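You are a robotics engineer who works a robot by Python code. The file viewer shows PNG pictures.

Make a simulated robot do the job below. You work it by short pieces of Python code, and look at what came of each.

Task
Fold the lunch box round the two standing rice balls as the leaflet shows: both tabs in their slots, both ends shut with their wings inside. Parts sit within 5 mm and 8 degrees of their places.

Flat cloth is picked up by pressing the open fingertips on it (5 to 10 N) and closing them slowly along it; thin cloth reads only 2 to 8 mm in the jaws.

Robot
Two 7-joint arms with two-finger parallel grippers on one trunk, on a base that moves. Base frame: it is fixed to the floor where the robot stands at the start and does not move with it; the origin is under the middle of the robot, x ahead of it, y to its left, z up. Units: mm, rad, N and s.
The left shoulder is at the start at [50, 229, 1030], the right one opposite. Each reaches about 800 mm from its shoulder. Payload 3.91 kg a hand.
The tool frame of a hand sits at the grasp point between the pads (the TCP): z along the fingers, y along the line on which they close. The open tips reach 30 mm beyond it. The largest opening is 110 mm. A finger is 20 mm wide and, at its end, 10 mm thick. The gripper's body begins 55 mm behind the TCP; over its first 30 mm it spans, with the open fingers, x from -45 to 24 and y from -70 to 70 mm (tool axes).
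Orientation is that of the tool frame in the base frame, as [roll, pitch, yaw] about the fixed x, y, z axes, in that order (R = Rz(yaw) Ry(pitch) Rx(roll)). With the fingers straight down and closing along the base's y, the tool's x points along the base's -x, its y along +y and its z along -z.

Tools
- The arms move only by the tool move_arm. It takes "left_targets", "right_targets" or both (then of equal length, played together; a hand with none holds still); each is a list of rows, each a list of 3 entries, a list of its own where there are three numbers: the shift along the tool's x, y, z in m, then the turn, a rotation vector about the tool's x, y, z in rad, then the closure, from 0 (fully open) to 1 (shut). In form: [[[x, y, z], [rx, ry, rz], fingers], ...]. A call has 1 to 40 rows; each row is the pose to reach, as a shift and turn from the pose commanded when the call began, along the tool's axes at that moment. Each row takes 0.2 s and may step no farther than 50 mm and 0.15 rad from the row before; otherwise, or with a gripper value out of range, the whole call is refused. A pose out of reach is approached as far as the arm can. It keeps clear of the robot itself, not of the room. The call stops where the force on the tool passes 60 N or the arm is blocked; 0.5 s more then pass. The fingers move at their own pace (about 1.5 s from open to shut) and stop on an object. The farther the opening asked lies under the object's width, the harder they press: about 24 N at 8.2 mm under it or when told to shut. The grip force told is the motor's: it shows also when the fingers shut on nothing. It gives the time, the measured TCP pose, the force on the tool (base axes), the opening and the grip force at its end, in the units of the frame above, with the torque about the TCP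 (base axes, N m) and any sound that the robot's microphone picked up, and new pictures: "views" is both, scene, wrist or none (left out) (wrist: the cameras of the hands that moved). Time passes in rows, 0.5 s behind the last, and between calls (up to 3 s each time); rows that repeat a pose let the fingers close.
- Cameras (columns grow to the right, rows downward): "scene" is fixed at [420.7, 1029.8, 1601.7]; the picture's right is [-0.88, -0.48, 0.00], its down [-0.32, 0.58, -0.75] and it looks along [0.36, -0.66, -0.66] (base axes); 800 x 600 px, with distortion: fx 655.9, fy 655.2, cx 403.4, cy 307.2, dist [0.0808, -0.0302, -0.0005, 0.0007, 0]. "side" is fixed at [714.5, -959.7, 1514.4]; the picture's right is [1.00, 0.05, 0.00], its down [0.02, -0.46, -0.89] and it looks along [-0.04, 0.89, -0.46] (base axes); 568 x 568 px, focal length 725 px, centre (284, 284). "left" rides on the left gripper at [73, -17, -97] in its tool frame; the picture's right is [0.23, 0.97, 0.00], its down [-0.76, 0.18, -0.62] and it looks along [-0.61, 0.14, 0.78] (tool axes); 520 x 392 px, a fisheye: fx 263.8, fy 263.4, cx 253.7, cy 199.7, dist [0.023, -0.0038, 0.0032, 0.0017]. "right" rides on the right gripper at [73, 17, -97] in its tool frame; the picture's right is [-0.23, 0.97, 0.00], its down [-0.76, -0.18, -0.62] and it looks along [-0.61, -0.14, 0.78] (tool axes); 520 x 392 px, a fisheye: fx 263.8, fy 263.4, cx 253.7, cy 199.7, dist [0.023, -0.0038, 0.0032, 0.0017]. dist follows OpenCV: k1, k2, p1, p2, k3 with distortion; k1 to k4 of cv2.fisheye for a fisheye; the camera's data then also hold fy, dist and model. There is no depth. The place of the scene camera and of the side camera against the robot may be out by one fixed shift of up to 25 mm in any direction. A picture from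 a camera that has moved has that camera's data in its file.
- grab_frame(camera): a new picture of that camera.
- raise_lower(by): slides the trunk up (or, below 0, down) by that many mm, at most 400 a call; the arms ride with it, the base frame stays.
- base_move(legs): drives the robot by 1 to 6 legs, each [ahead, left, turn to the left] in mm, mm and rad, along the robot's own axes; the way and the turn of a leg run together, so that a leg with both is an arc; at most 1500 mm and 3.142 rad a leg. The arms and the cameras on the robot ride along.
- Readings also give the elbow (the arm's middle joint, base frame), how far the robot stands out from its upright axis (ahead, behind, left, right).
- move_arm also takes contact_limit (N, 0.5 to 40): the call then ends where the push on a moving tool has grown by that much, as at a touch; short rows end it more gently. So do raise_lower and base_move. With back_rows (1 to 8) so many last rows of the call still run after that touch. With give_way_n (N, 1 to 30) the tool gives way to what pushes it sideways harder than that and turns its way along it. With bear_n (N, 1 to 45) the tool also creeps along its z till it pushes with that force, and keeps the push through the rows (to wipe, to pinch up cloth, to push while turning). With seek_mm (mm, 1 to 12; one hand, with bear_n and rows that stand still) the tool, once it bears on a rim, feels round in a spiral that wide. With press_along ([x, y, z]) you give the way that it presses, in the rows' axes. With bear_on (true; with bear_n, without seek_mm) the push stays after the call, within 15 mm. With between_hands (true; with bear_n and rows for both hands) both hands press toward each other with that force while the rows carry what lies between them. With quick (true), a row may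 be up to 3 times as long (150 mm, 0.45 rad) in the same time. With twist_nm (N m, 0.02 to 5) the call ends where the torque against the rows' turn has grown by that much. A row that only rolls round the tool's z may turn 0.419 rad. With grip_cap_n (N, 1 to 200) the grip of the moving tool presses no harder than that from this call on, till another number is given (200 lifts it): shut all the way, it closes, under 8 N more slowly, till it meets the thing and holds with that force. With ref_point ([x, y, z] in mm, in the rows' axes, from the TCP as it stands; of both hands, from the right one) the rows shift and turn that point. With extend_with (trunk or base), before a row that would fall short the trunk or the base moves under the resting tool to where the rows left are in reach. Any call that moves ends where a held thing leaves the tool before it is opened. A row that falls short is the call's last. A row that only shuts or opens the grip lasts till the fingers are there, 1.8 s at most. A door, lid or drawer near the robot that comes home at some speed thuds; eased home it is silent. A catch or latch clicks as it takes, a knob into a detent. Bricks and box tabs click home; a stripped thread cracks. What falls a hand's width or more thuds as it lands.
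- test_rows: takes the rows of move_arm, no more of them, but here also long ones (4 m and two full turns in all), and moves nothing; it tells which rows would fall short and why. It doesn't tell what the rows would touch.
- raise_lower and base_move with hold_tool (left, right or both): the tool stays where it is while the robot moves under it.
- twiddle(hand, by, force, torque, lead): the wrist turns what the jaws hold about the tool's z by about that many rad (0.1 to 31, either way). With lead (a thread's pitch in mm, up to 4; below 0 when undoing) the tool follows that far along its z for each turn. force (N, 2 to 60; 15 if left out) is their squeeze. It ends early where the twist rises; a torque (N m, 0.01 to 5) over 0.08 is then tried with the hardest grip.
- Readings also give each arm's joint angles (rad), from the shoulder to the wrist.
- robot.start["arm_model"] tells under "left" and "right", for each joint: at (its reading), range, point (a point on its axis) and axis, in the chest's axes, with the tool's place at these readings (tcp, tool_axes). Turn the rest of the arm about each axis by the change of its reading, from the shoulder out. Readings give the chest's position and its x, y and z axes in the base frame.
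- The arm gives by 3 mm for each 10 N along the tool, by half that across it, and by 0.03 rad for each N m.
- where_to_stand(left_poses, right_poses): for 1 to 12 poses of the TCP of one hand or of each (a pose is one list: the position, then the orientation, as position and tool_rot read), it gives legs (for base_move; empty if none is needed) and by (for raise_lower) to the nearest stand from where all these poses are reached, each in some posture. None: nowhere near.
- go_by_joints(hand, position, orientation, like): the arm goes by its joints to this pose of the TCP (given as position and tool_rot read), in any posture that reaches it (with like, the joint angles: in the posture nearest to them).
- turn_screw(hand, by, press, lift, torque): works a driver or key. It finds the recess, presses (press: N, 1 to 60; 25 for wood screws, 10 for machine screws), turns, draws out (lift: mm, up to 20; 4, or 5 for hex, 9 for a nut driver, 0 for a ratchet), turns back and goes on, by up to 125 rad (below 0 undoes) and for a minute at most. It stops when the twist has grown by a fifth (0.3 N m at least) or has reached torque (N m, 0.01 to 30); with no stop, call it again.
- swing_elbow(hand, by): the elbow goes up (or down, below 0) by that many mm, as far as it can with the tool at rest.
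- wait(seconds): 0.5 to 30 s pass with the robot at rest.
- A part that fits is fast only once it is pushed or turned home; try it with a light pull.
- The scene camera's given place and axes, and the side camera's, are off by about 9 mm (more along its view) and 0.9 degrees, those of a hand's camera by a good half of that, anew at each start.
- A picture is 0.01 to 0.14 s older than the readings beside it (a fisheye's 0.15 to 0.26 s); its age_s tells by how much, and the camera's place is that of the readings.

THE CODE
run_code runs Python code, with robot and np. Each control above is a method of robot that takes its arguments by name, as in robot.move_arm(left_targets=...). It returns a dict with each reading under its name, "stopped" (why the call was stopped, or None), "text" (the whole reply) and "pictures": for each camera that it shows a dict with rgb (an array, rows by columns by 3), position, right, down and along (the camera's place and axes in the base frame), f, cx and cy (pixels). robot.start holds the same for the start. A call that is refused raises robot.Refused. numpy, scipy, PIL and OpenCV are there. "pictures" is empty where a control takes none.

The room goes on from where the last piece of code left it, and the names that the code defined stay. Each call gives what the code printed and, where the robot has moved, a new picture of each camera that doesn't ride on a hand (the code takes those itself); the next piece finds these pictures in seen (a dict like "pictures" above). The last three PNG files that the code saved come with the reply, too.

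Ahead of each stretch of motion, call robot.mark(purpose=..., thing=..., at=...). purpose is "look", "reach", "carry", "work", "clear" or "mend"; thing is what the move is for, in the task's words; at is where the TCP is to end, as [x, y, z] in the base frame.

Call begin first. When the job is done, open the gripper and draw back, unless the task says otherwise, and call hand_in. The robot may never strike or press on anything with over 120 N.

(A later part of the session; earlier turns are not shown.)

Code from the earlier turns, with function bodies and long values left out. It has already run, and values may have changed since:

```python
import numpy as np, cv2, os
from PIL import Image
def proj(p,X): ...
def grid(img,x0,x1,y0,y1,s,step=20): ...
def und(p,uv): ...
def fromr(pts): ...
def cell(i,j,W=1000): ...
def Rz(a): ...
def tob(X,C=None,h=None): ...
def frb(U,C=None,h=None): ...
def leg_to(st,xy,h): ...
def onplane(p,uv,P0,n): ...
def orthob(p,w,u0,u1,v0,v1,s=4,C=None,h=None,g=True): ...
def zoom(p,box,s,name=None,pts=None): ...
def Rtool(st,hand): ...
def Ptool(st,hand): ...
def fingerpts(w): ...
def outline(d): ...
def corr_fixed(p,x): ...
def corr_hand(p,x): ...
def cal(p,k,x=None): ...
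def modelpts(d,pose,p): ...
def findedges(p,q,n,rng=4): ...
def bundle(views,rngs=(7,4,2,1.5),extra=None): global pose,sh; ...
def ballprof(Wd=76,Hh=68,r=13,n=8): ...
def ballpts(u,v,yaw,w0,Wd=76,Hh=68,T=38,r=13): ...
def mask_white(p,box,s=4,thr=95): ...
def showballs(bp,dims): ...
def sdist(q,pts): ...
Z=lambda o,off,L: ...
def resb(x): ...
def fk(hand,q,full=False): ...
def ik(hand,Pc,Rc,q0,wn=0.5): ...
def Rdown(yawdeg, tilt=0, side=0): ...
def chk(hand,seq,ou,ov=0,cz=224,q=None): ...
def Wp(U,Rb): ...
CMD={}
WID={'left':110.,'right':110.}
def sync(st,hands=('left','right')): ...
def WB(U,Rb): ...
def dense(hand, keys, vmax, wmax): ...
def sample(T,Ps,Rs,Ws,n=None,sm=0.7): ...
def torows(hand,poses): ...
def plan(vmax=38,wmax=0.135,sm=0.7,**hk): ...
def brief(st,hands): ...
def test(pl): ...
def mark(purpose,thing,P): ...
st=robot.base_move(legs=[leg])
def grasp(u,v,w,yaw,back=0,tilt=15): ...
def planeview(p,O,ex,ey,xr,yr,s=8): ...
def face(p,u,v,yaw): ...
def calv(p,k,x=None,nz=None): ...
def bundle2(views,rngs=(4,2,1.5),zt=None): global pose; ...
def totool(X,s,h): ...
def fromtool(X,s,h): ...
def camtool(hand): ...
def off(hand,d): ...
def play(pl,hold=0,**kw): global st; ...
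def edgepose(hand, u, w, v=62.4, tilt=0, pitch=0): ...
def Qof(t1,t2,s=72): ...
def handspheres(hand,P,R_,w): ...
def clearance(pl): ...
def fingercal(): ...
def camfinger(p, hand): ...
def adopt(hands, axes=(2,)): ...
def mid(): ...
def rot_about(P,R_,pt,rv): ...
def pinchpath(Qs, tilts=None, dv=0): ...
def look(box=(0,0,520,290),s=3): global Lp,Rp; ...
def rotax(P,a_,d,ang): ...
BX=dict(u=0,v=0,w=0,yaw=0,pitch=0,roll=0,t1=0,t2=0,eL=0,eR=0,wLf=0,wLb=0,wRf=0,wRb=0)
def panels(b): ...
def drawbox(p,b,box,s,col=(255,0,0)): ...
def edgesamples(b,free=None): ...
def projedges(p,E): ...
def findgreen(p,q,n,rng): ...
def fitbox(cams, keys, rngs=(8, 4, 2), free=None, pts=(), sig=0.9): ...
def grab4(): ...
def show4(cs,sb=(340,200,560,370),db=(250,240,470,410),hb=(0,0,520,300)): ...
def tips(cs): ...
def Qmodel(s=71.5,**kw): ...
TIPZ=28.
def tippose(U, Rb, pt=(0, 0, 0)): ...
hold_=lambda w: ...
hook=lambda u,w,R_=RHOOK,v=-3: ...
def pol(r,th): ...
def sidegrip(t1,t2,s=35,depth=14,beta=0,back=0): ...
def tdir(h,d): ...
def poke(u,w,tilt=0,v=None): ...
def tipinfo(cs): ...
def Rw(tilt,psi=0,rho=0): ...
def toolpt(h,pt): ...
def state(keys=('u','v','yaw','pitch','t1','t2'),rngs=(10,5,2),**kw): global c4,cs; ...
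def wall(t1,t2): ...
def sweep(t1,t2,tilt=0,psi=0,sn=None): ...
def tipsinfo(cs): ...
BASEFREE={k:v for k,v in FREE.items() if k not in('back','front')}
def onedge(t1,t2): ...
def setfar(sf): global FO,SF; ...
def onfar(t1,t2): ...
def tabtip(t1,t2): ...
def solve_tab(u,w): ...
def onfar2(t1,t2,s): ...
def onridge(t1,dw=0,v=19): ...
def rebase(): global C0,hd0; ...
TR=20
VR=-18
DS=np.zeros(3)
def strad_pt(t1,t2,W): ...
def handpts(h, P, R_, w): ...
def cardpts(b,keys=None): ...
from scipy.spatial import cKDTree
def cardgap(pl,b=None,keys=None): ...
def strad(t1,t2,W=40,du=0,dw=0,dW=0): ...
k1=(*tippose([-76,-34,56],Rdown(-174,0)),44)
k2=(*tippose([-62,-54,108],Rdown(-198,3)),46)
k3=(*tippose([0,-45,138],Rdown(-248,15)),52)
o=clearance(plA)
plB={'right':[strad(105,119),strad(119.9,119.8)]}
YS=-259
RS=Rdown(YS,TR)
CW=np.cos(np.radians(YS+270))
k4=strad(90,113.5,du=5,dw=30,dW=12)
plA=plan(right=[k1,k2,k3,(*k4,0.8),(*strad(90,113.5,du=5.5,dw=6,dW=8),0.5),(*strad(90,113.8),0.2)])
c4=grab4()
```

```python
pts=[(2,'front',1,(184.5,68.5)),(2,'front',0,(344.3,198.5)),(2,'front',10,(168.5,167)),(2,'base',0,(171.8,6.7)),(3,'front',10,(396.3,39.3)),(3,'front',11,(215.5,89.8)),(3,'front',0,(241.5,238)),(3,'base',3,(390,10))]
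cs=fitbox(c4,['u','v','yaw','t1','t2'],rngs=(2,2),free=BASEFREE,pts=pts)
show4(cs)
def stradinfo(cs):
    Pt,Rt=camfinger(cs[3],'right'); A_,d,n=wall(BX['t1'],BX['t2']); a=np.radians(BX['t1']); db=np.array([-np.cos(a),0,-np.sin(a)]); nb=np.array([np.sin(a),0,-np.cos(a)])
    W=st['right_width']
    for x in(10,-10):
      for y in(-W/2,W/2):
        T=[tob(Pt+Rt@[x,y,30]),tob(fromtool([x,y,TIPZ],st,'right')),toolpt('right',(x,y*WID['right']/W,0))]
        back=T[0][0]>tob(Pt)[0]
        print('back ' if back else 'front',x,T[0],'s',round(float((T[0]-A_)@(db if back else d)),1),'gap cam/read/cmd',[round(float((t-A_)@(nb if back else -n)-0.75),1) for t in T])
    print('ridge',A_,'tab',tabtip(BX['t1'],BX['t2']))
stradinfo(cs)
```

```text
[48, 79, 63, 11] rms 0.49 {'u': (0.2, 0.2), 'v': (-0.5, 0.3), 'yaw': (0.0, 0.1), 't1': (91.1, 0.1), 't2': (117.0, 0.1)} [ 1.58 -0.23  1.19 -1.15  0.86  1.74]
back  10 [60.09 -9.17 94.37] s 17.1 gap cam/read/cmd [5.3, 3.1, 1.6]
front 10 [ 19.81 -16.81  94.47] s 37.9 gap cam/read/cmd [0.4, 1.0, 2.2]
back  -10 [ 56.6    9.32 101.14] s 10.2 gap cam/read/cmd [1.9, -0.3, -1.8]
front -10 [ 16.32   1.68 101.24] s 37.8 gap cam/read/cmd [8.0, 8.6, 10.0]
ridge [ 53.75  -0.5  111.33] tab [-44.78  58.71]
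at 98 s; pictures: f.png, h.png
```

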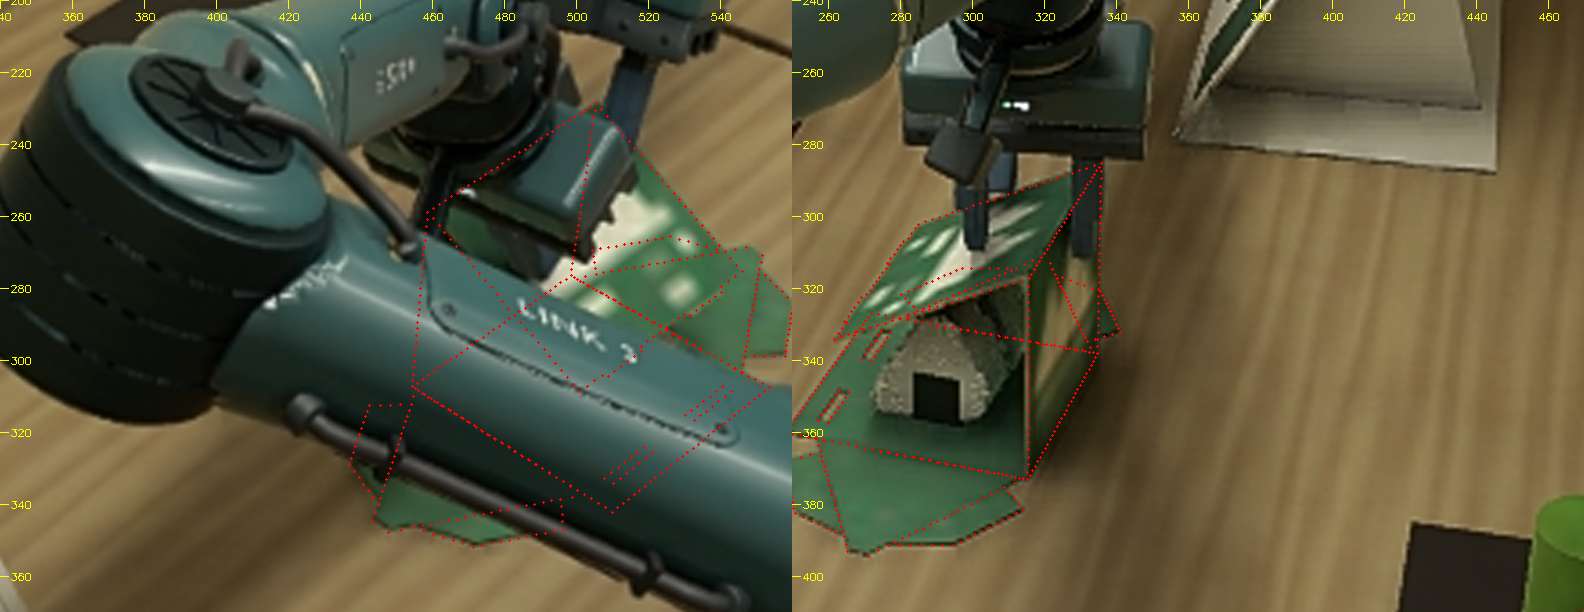

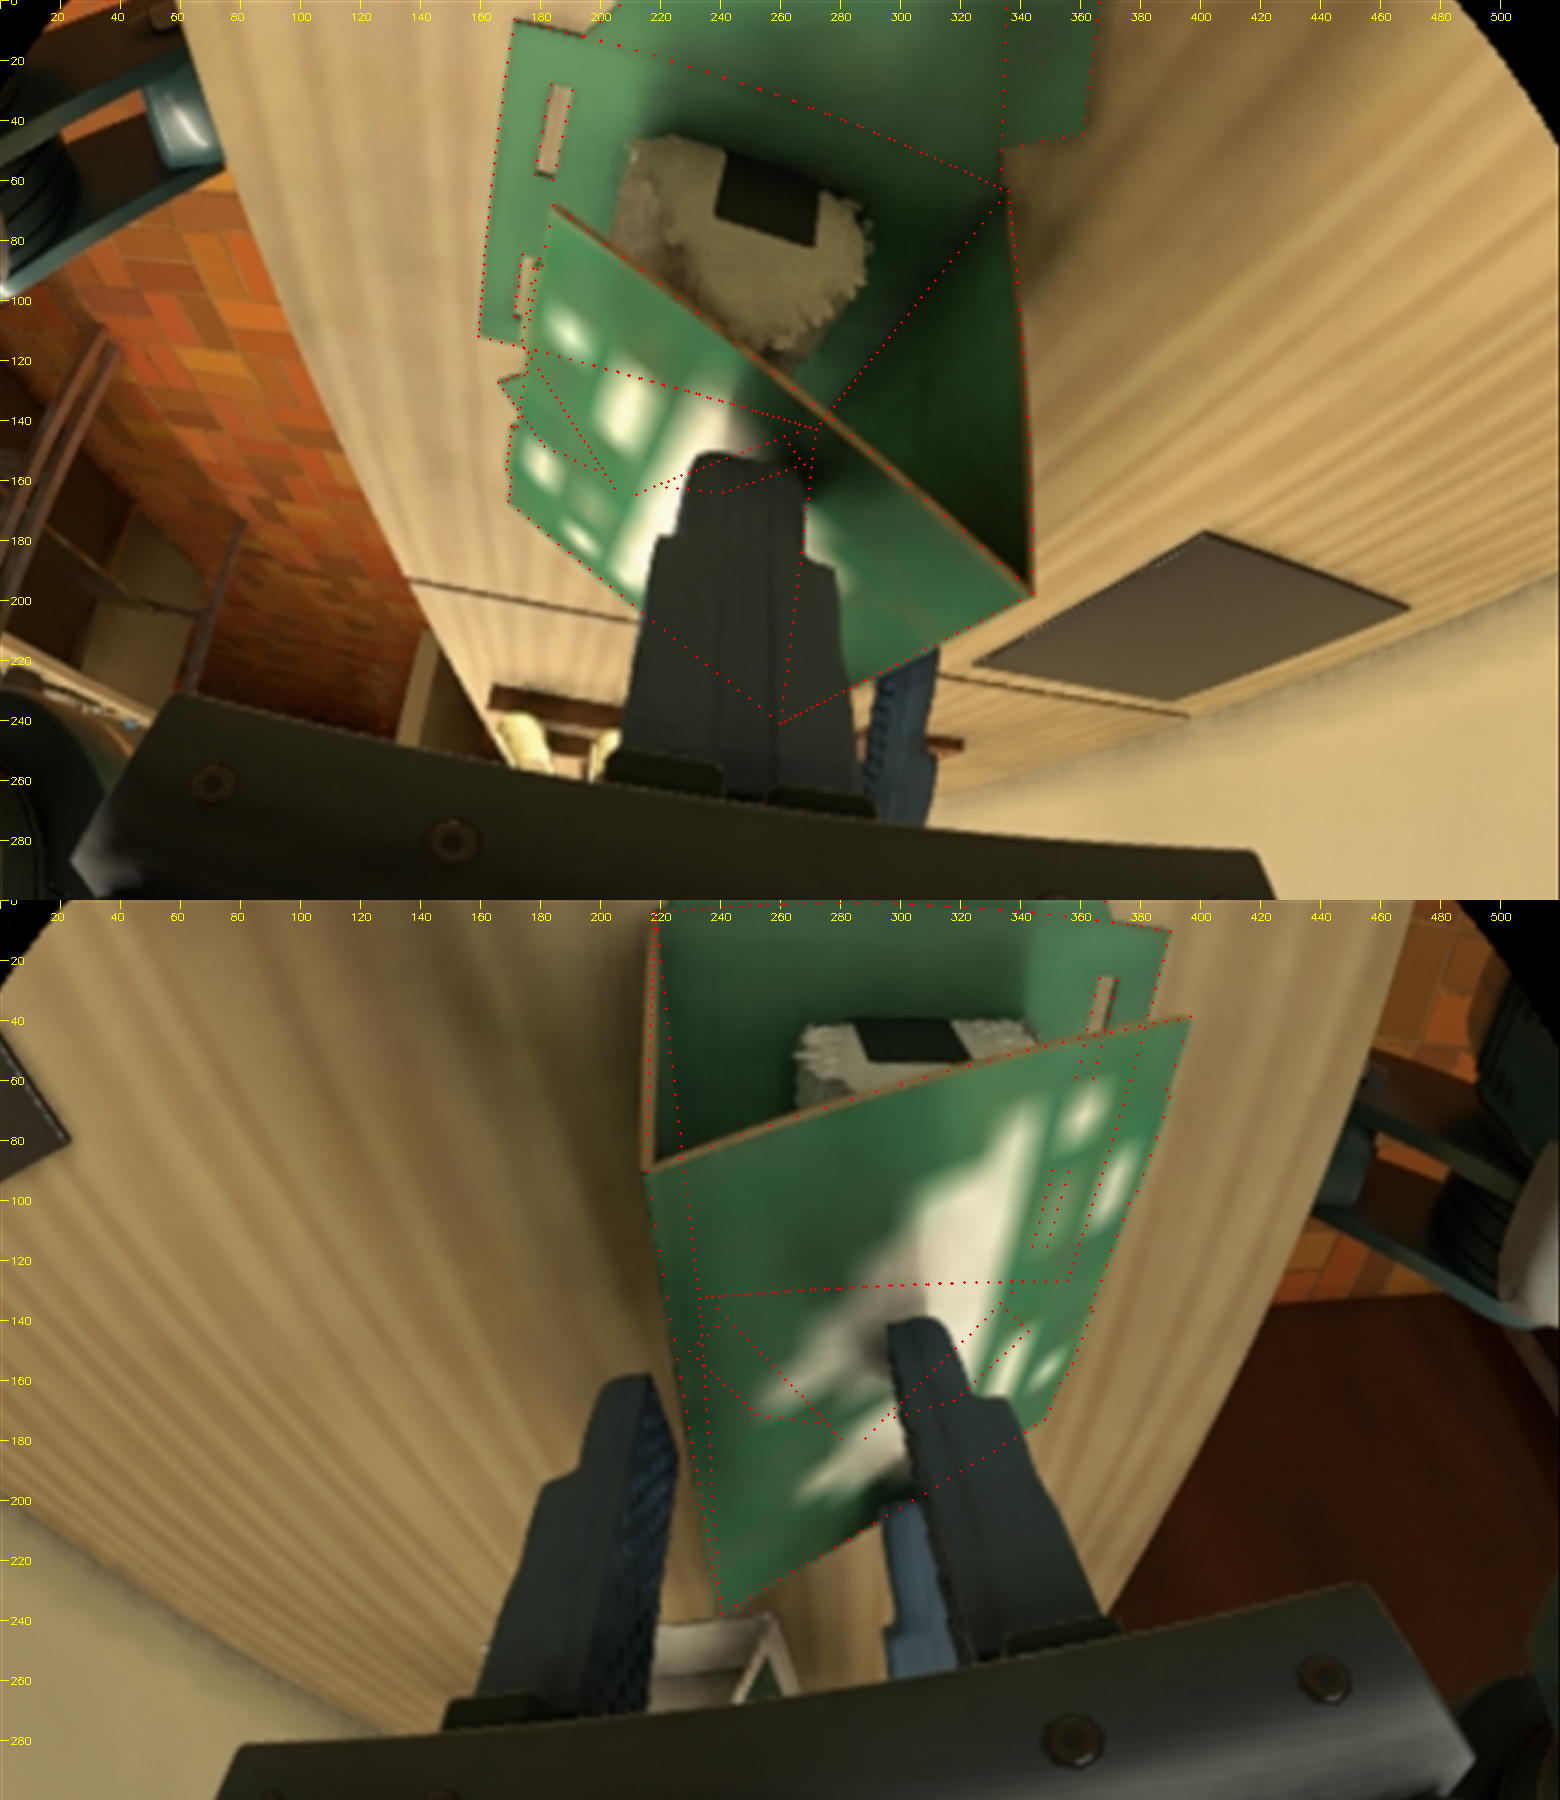

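```python
BX.update(u=0.,v=0.,yaw=0.); DS=np.array([-1.8,0,1.2])
RA=Rdown(270,20)
l1=(*tippose([-3,62,102],Rdown(276,29),(10,0,0)),6)
l2=(*tippose([-2,100,90],Rdown(273,24),(10,0,0)),20)
l3=(*tippose([0,98,14],RA,(10,0,0)),36)
l4=(*tippose([0,97,-0.8],RA,(10,0,0)),36)
plA=plan(left=[l1,l2,l3,(*l4,0.3)])
test(plA); clearance(plA); cardgap(plA)
mark('reach','left end of the lunch box',plA['left'][-1][0])
play(plA,hold=1)
t1b,t2b=solve_tab(-55.6,6.5); print(t1b,t2b)
plB=plan(vmax=14,right=[strad(97,117.5),strad(104,118.5),strad(111,119.3),(*strad(t1b,t2b),0.6)])
F=np.array(st['left_ft_force'])
if 3<F[2]<20:
    mark('work','lunch box walls, tabs toward their slots',plB['right'][-1][0])
    play(plB,hold=1)
BX.update(t1=t1b,t2=t2b)
c4=grab4(); show4([p for k,p in c4])
```

```text
8 rows: every row is in reach
hand-hand 44.0 0 leaflet 124.0 7 table 67.0 q {'left': array([ 2.08,  0.59, -2.24,  2.16, -1.22,  0.72,  2.71]), 'right': array([ 1.98,  0.64, -1.8 ,  2.05, -1.16,  1.12,  2.82])}
left card gap [ 4.  5.  6. 14. 19.  5.  1.  1.]
t=99.9 stopped=None
 left: box [-0.21 96.89 32.99] err [-0.21 -0.29  4.06] rot [ 0.03 -0.17 -0.01] F [-0.7   0.94  3.  ] w 35.9 g 0.0 q [ 2.1   0.58 -2.25  2.15 -1.19  0.72  2.69]
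 # left joints allow a turn about the tool's z of: [5.76, -0.698]
116.6409304492704 119.82470826018917
at 100 s; pictures: scene, side, f.png, h.png
```

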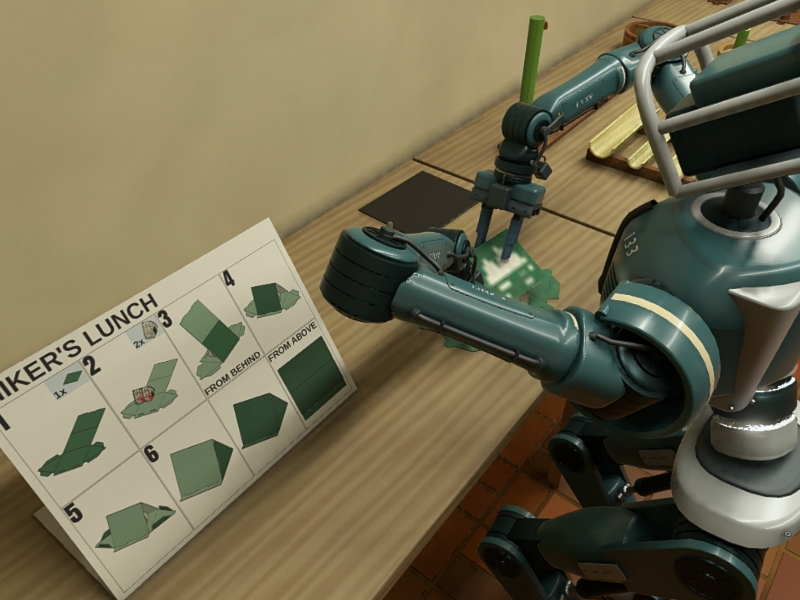

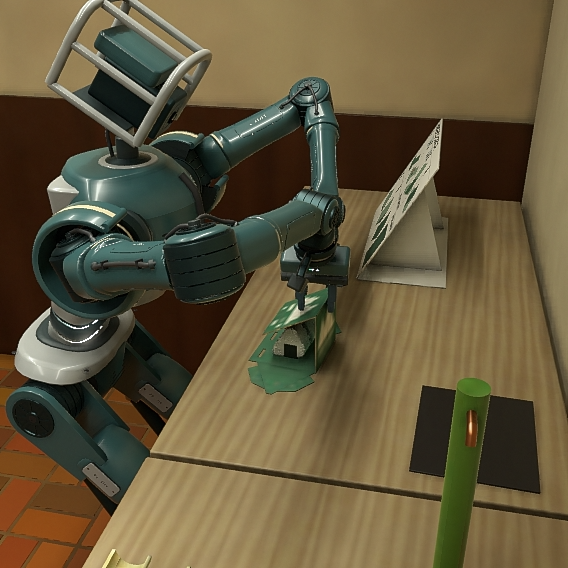

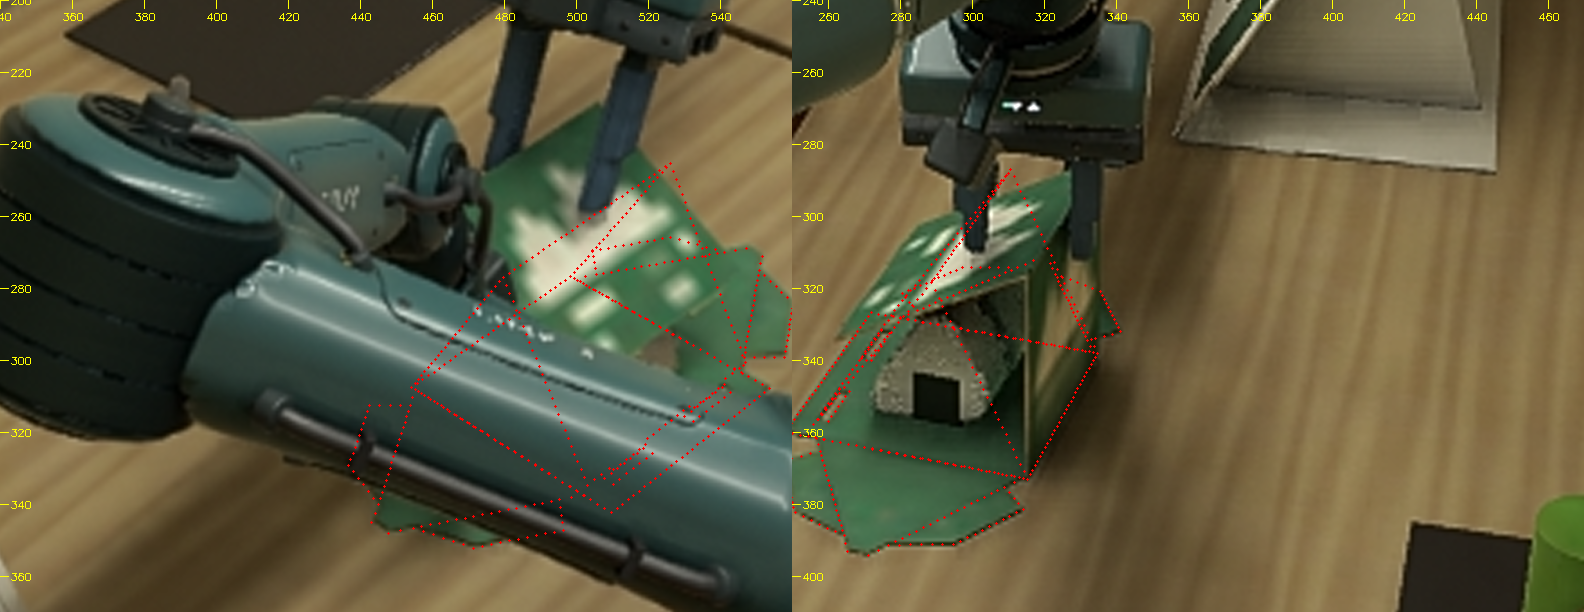

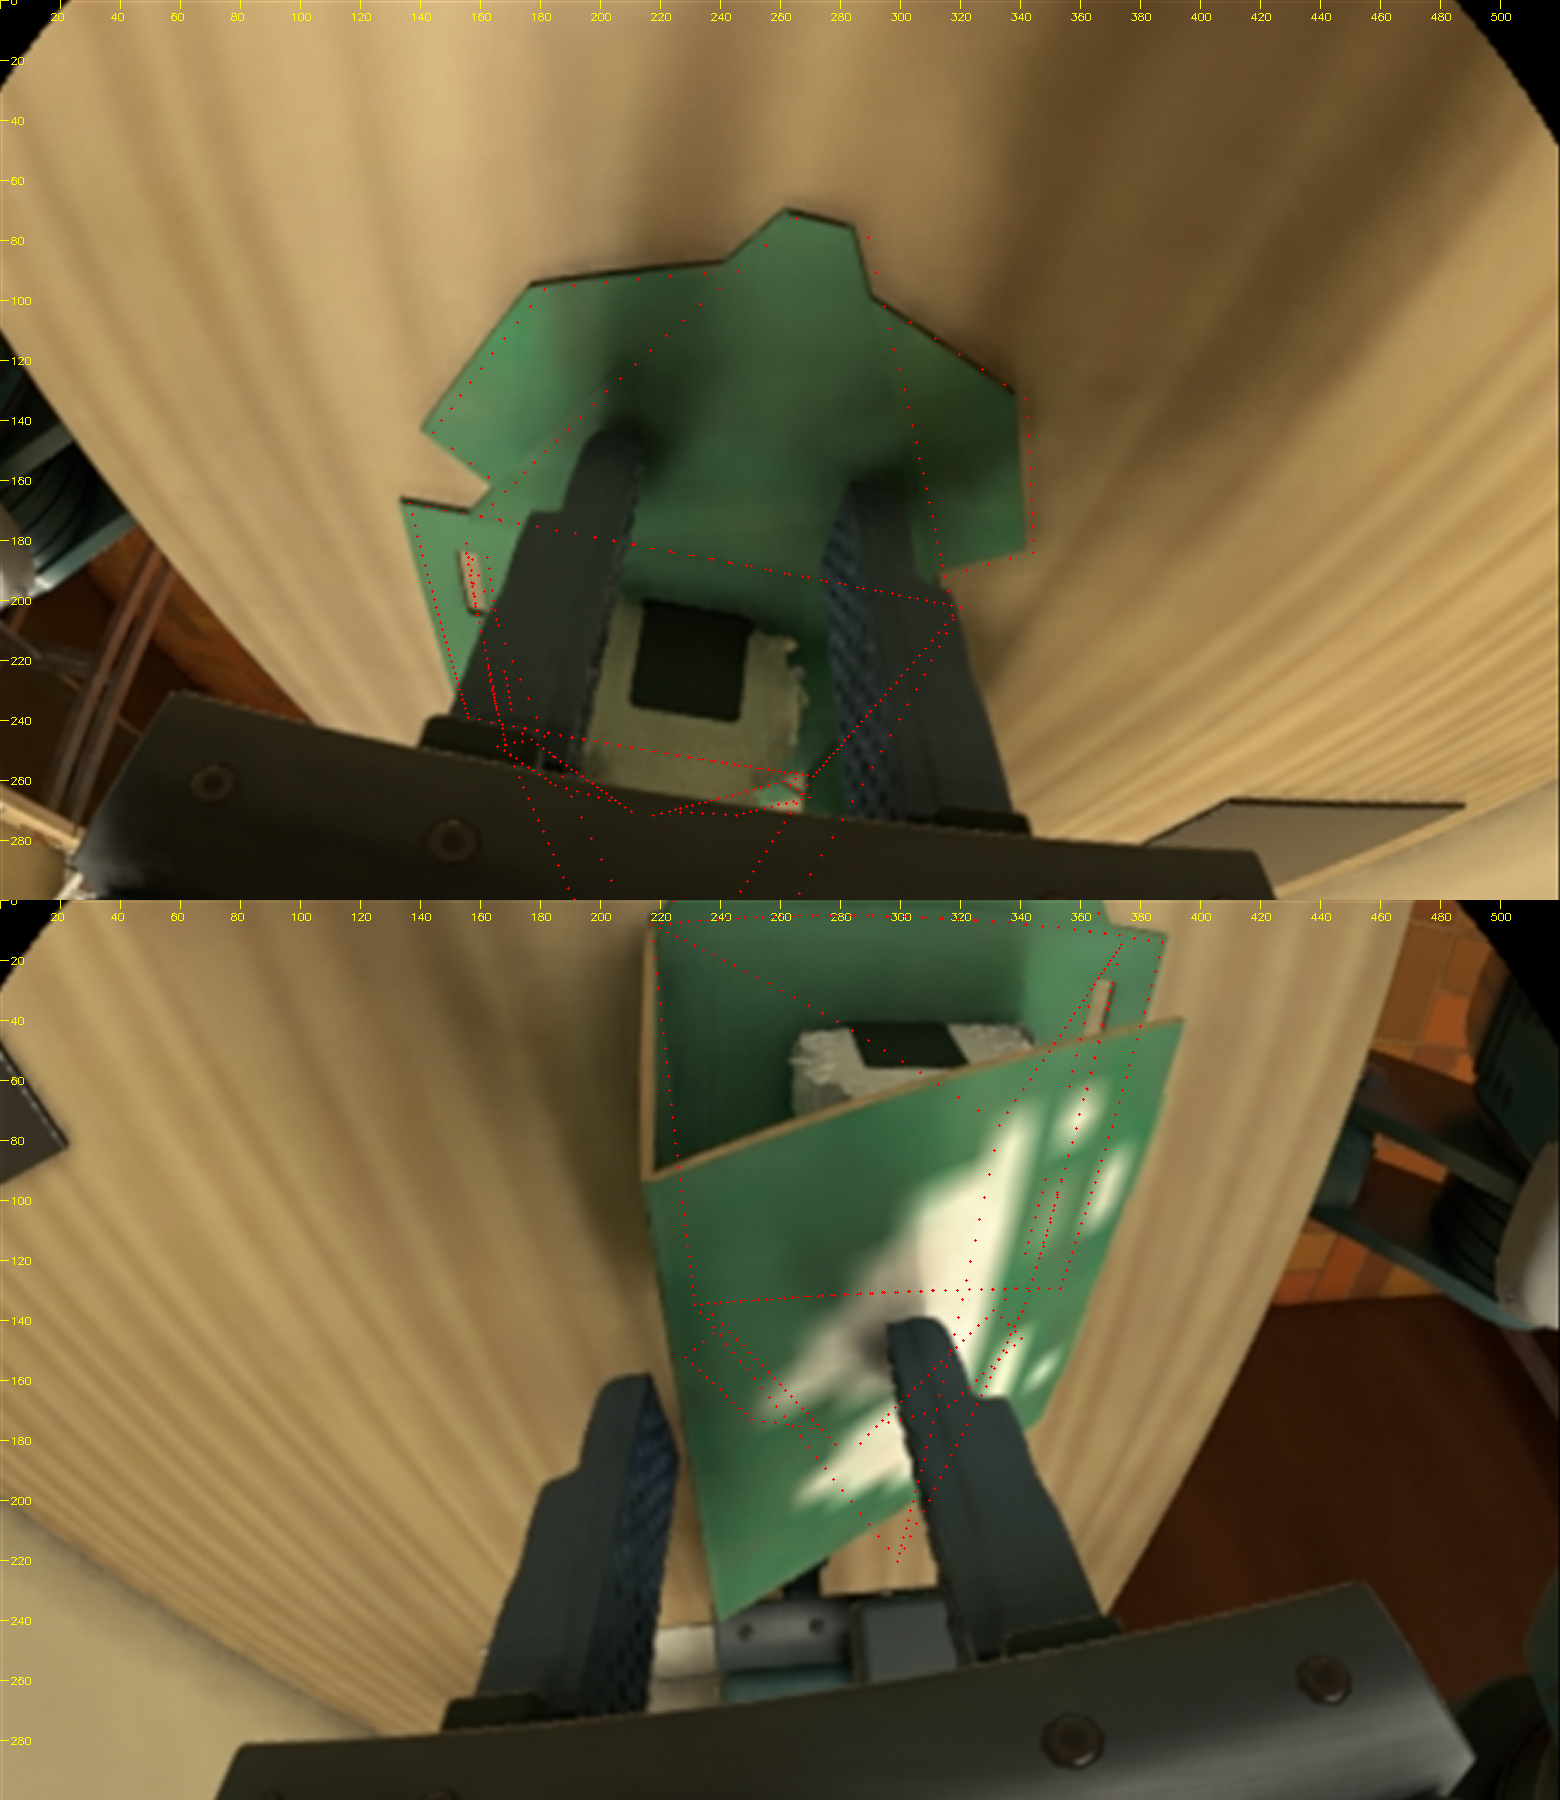

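```python
plB=plan(vmax=14,right=[strad(97,117.5),strad(104,118.5),strad(111,119.3),(*strad(t1b,t2b),0.6)])
Pl=off('left',[0,0,-2.2]); plB['left']=[(Pl,CMD['left'][1],WID['left'])]*len(plB['right'])
mark('work','lunch box walls, tabs toward their slots',plB['right'][-1][0])
play(plB,hold=1)
c4=grab4(); show4([p for k,p in c4])
```

```text
t=101.7 stopped=None
 right: box [  2.58 -15.26  97.99] err [ 0.86  2.91 -0.32] rot [-0.03 -0.05  0.01] F [-0.76  1.86  1.4 ] w 39.7 g 1.2 q [ 1.99  0.64 -1.85  2.18 -1.24  1.02  2.95]
 left: box [-0.3  96.87 32.79] err [-0.3  -0.31  6.06] rot [-0.1  -0.23 -0.01] F [-1.4   1.56  8.6 ] w 35.9 g 0.1 q [ 2.1   0.58 -2.25  2.15 -1.2   0.71  2.69]
 # left joints allow a turn about the tool's z of: [5.76, -0.698]
 # right joints allow a turn about the tool's z of: [0.873, -5.934]
at 102 s; pictures: scene, side, f.png, h.png
```

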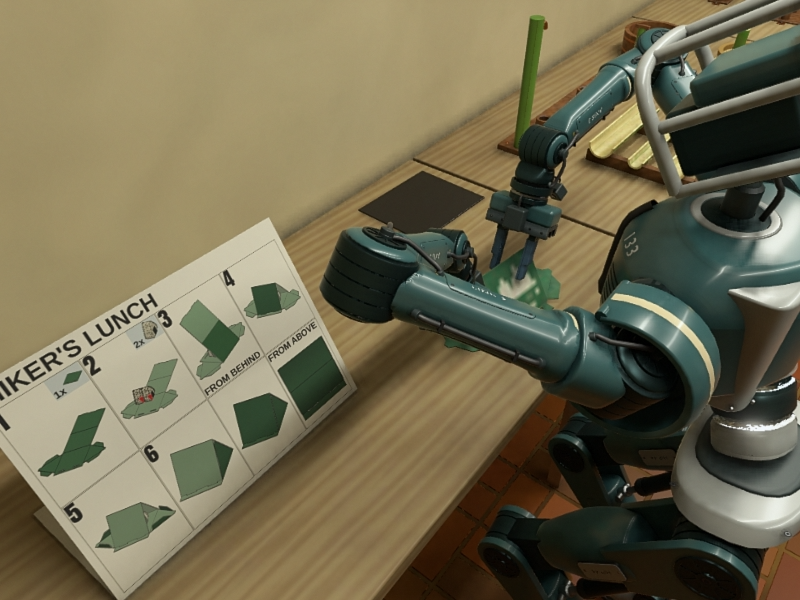

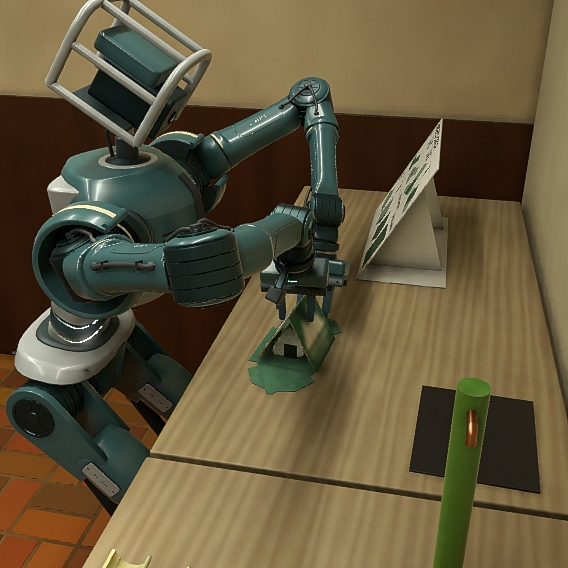

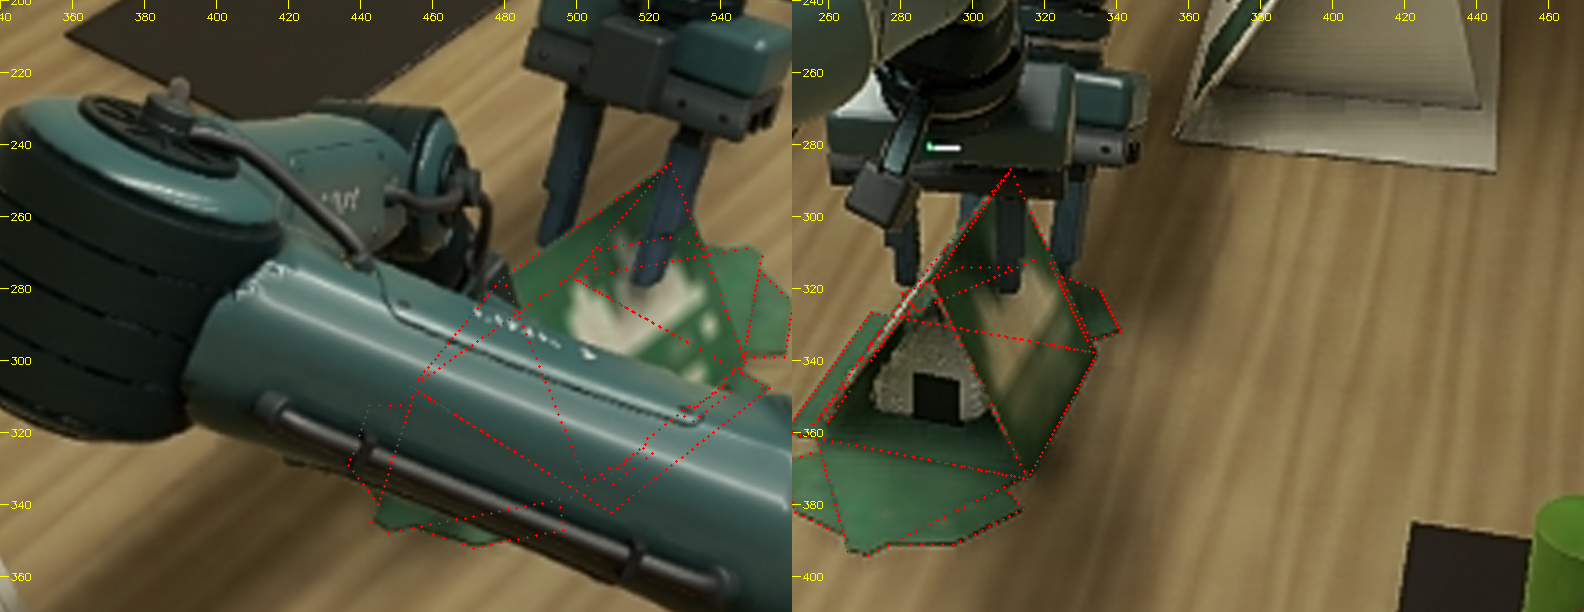

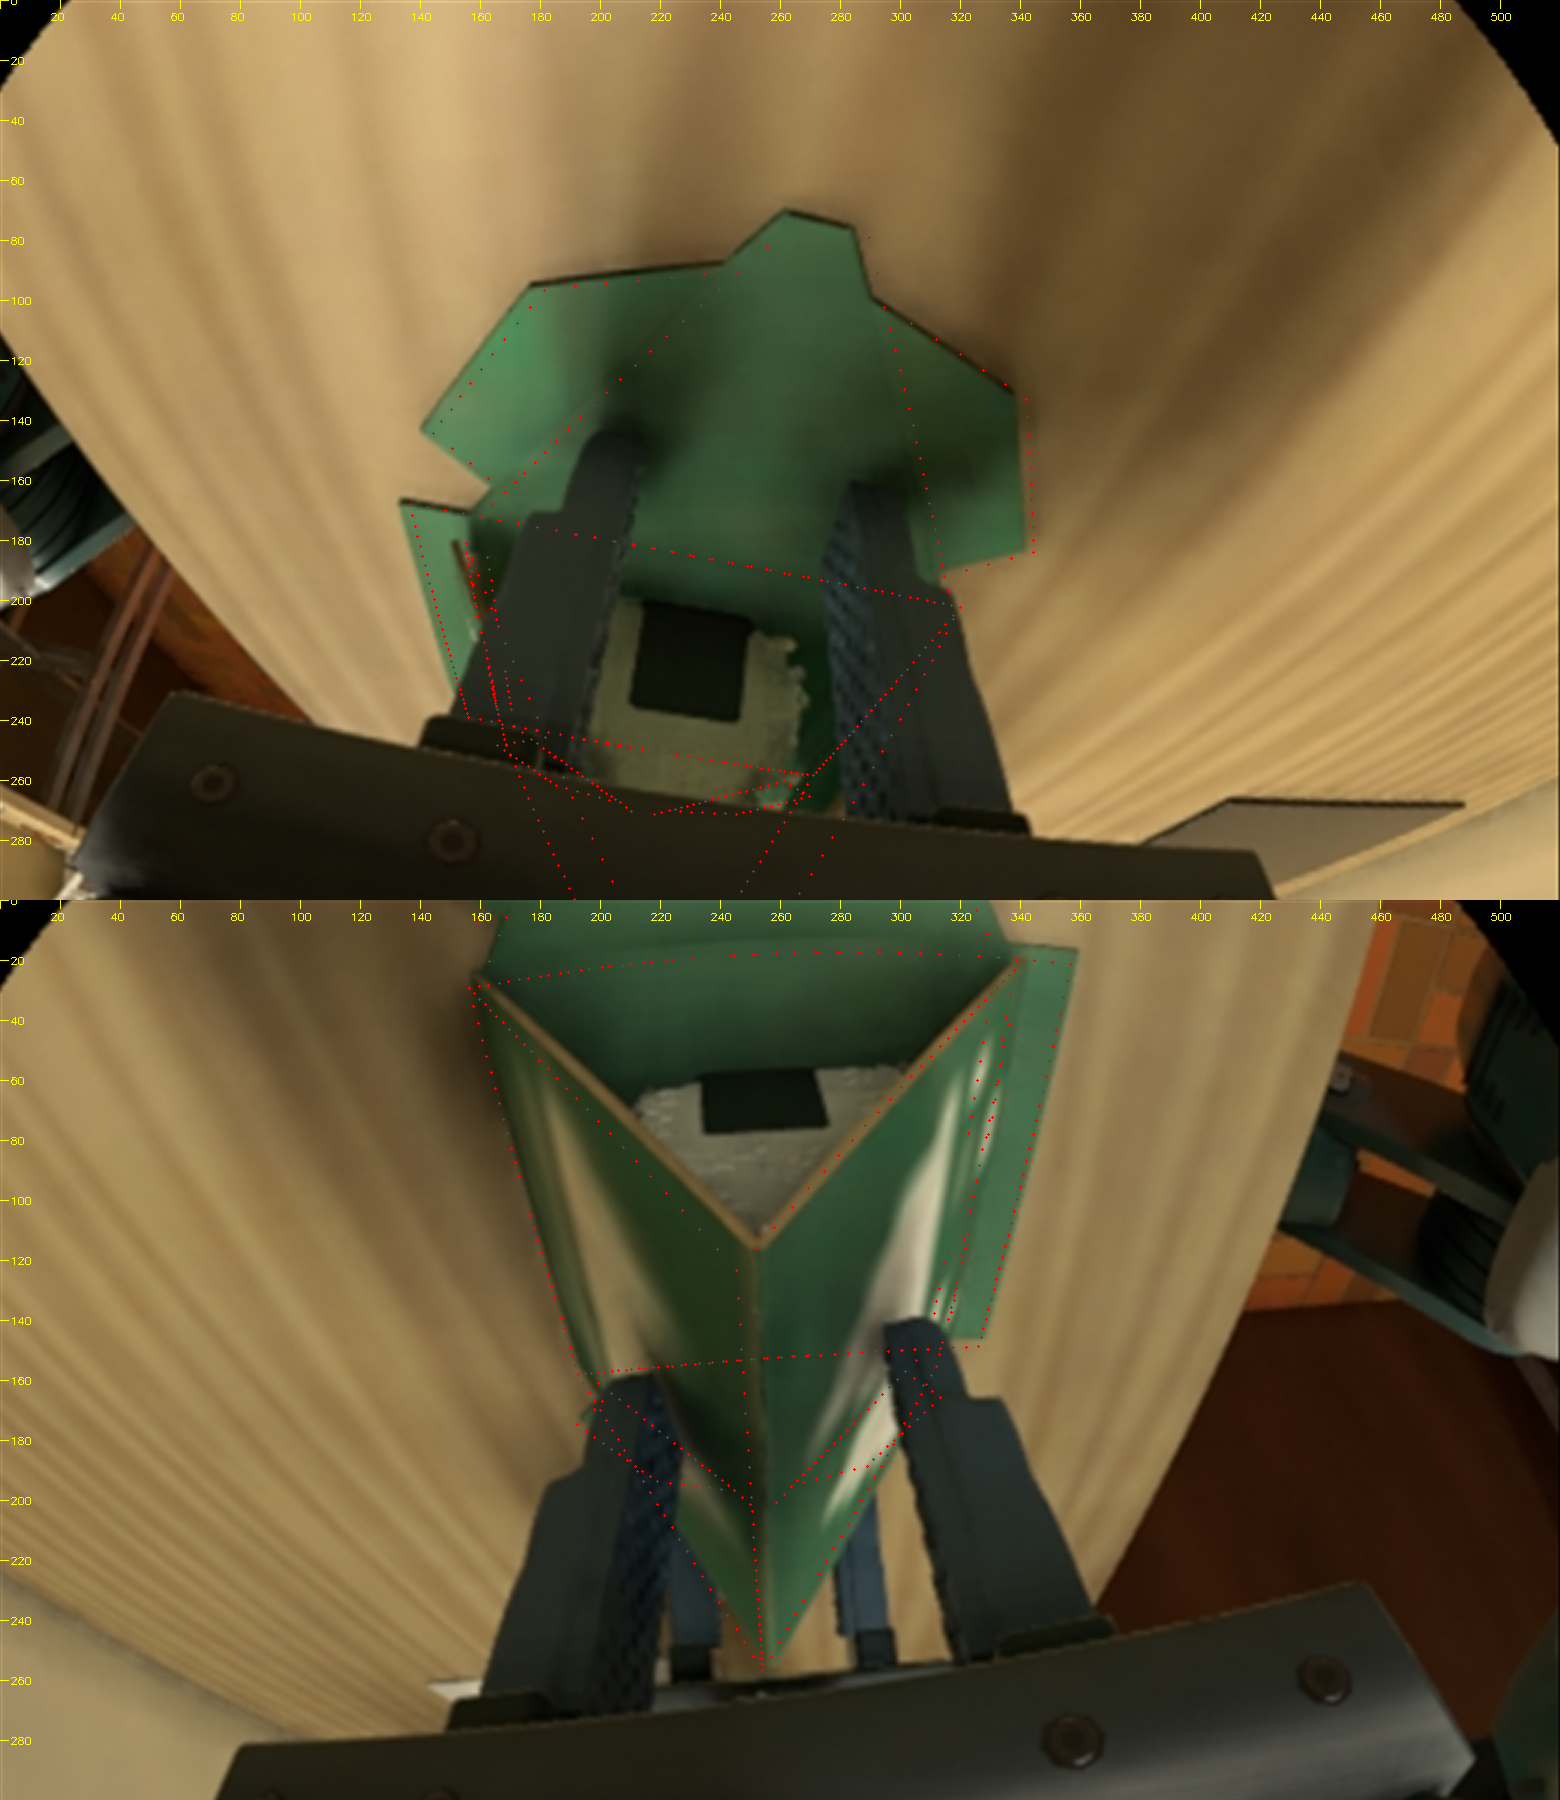

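```python
a=zoom(c4[2][1],(125,155,185,235),12); b=zoom(c4[3][1],(305,0,375,80),12)
Image.fromarray(np.hstack([a,b])).save('f.png')
a=zoom(c4[1][1],(240,310,310,380),11); b=zoom(c4[0][1],(505,255,575,325),11)
Image.fromarray(np.hstack([a,b])).save('h.png')
zoom(c4[3][1],(140,0,380,270),4,'g.png');
```

```text
at 102 s; pictures: f.png, h.png, g.png
```

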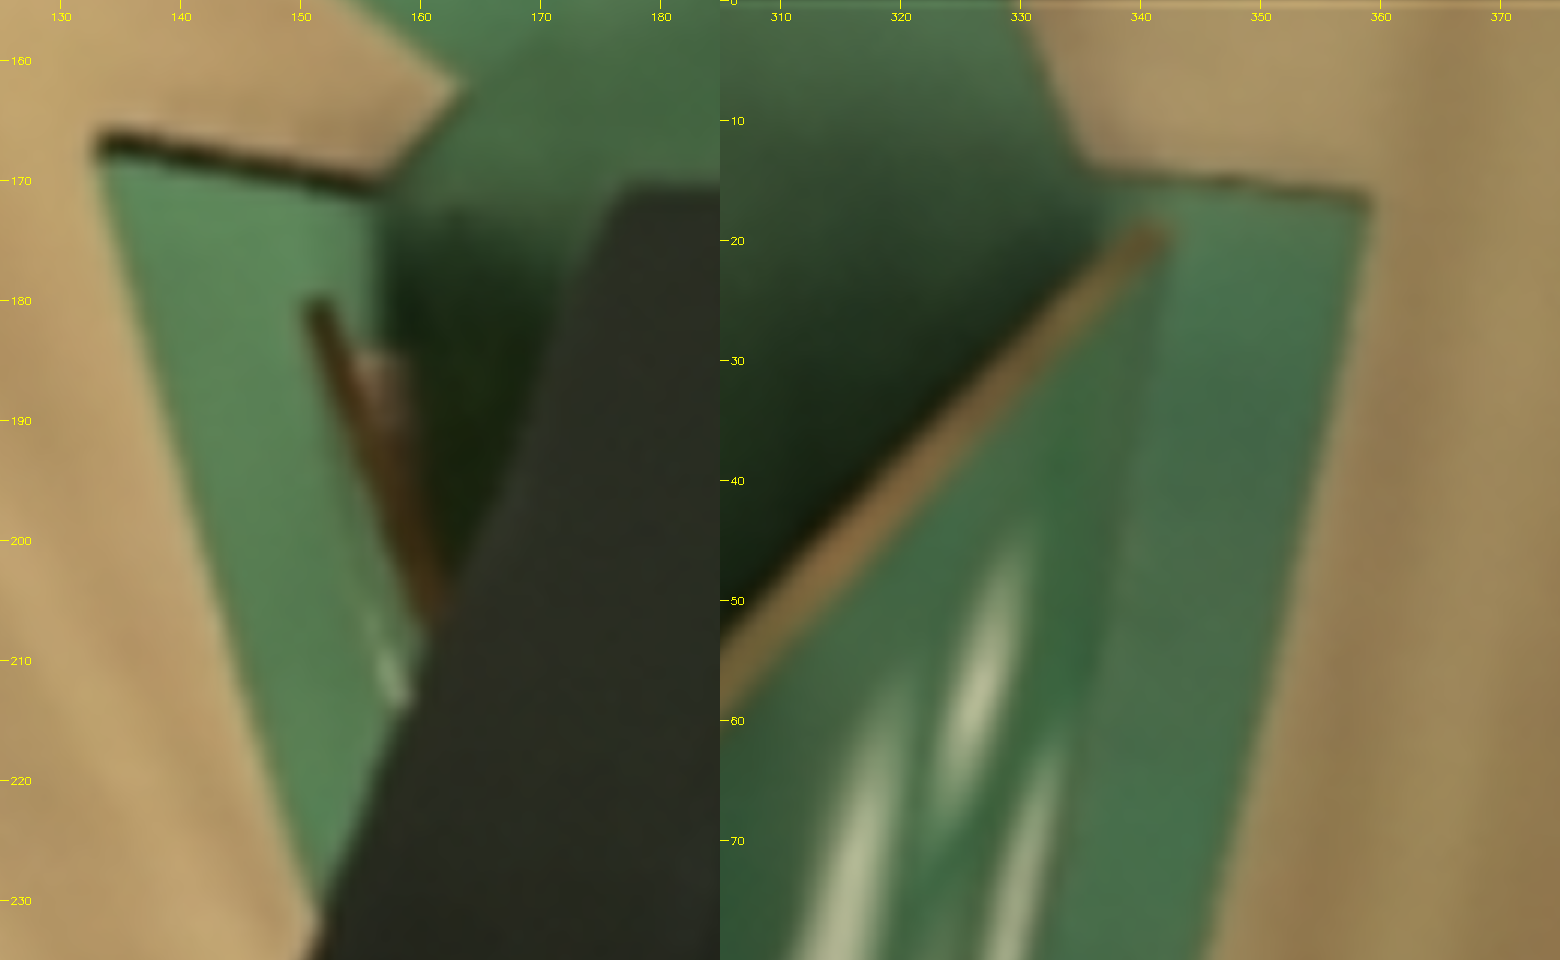

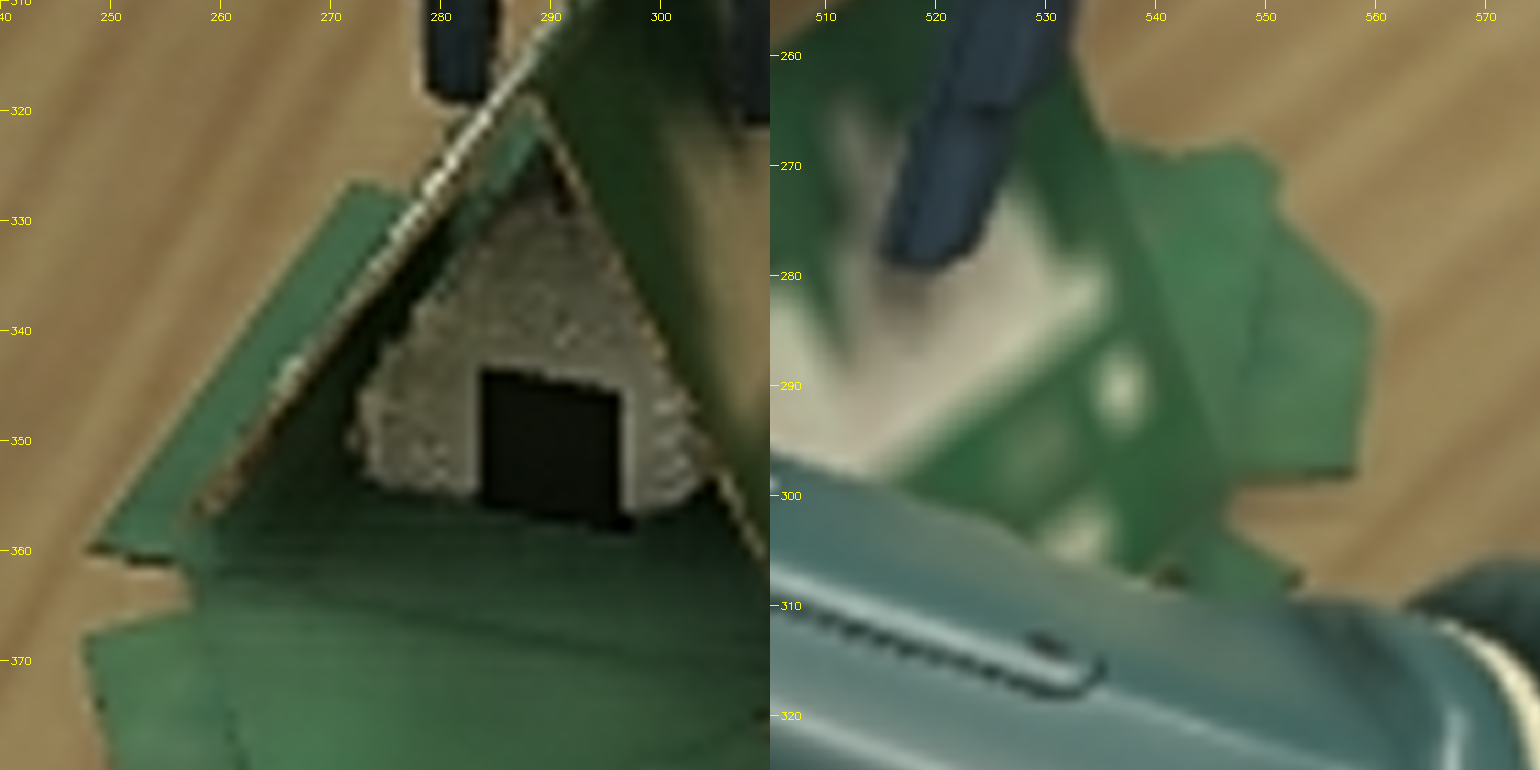

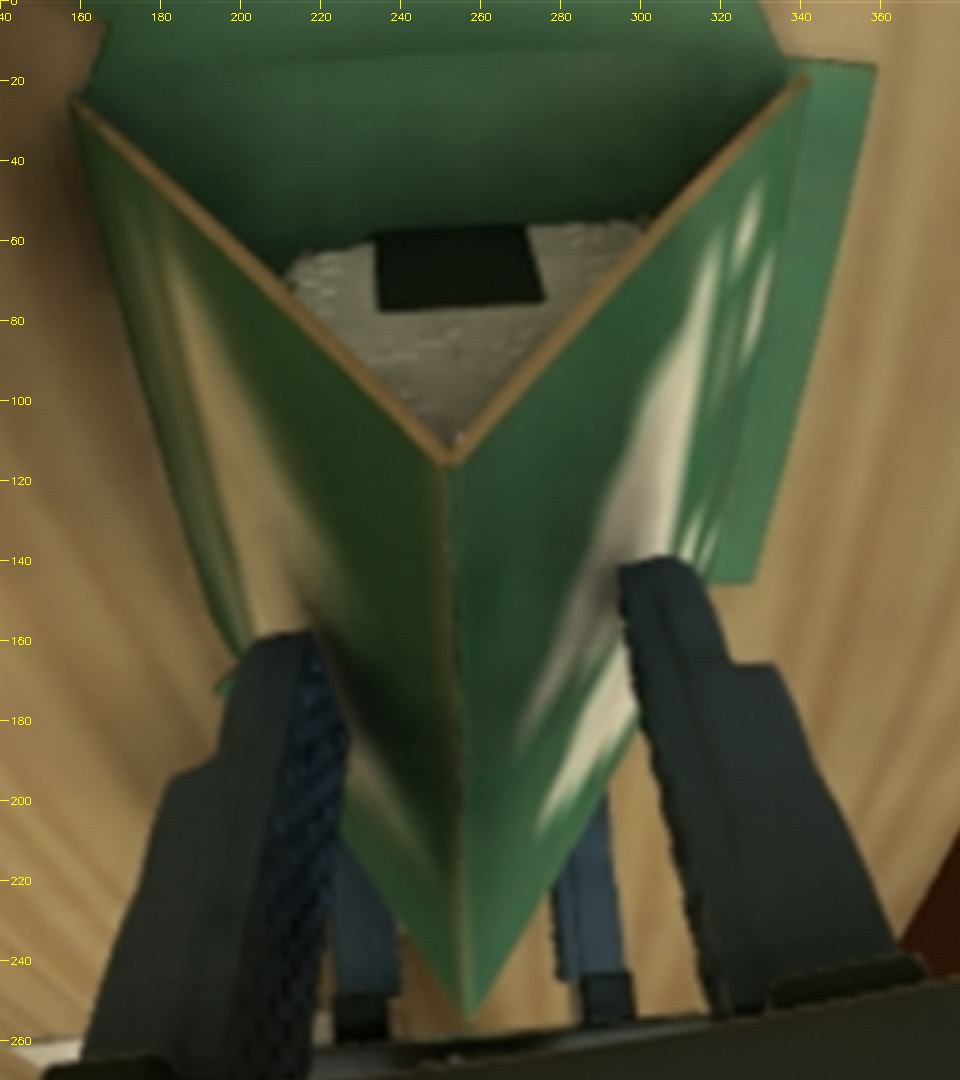

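```python
pts=[(2,'front',1,(151.3,180.2)),(2,'base',0,(132.9,166.8)),(3,'front',10,(341.6,18.8)),(3,'base',3,(359.4,16.6)),(3,'front',11,(252.3,114.5)),(3,'front',0,(257.2,254.5)),(3,'base',2,(158.3,24)),(3,'base',0,(328,145.5)),(1,'front',10,(257.5,357.3)),(1,'front',11,(288,318.7))]
cs=fitbox(c4,['u','v','yaw','t1','t2'],rngs=(3,2),free=BASEFREE,pts=pts)
stradinfo(cs)
pn=panels(BX)
for ci,k,j,uv in pts: print(ci,k,j,proj(cs[ci],frb(pn[k][j]))[0]-uv)
print(solve_tab(-55.6+BX['u'],0.3))
```

```text
[45, 100, 78, 41] rms 0.47 {'u': (-0.1, 0.2), 'v': (-0.1, 0.3), 'yaw': (0.0, 0.1), 't1': (116.8, 0.2), 't2': (119.7, 0.1)} [ 1.86  0.47  1.19 -2.01  1.86  2.44]
back  10 [22.7  -9.32 68.28] s 35.5 gap cam/read/cmd [0.4, -0.3, -0.7]
front 10 [-16.27 -16.91  68.47] s 37.9 gap cam/read/cmd [0.5, 0.9, 1.9]
back  -10 [19.14  9.11 75.2 ] s 27.7 gap cam/read/cmd [0.3, -0.4, -0.8]
front -10 [-19.83   1.52  75.39] s 34.1 gap cam/read/cmd [7.2, 7.7, 8.7]
ridge [ 5.68 -0.12 99.44] tab [-55.96   6.29]
2 front 1 [-0.32 -0.4 ]
2 base 0 [-0.33  0.1 ]
3 front 10 [-0.11 -0.4 ]
3 base 3 [0.22 0.15]
3 front 11 [-0.18 -0.04]
3 front 0 [-0.24 -0.29]
3 base 2 [-0.68  0.04]
3 base 0 [0.03 0.35]
1 front 10 [-1.81  0.67]
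1 front 11 [ 0.37 -0.19]
[119.79 119.91]
at 102 s; pictures: none, as the robot has not moved
```

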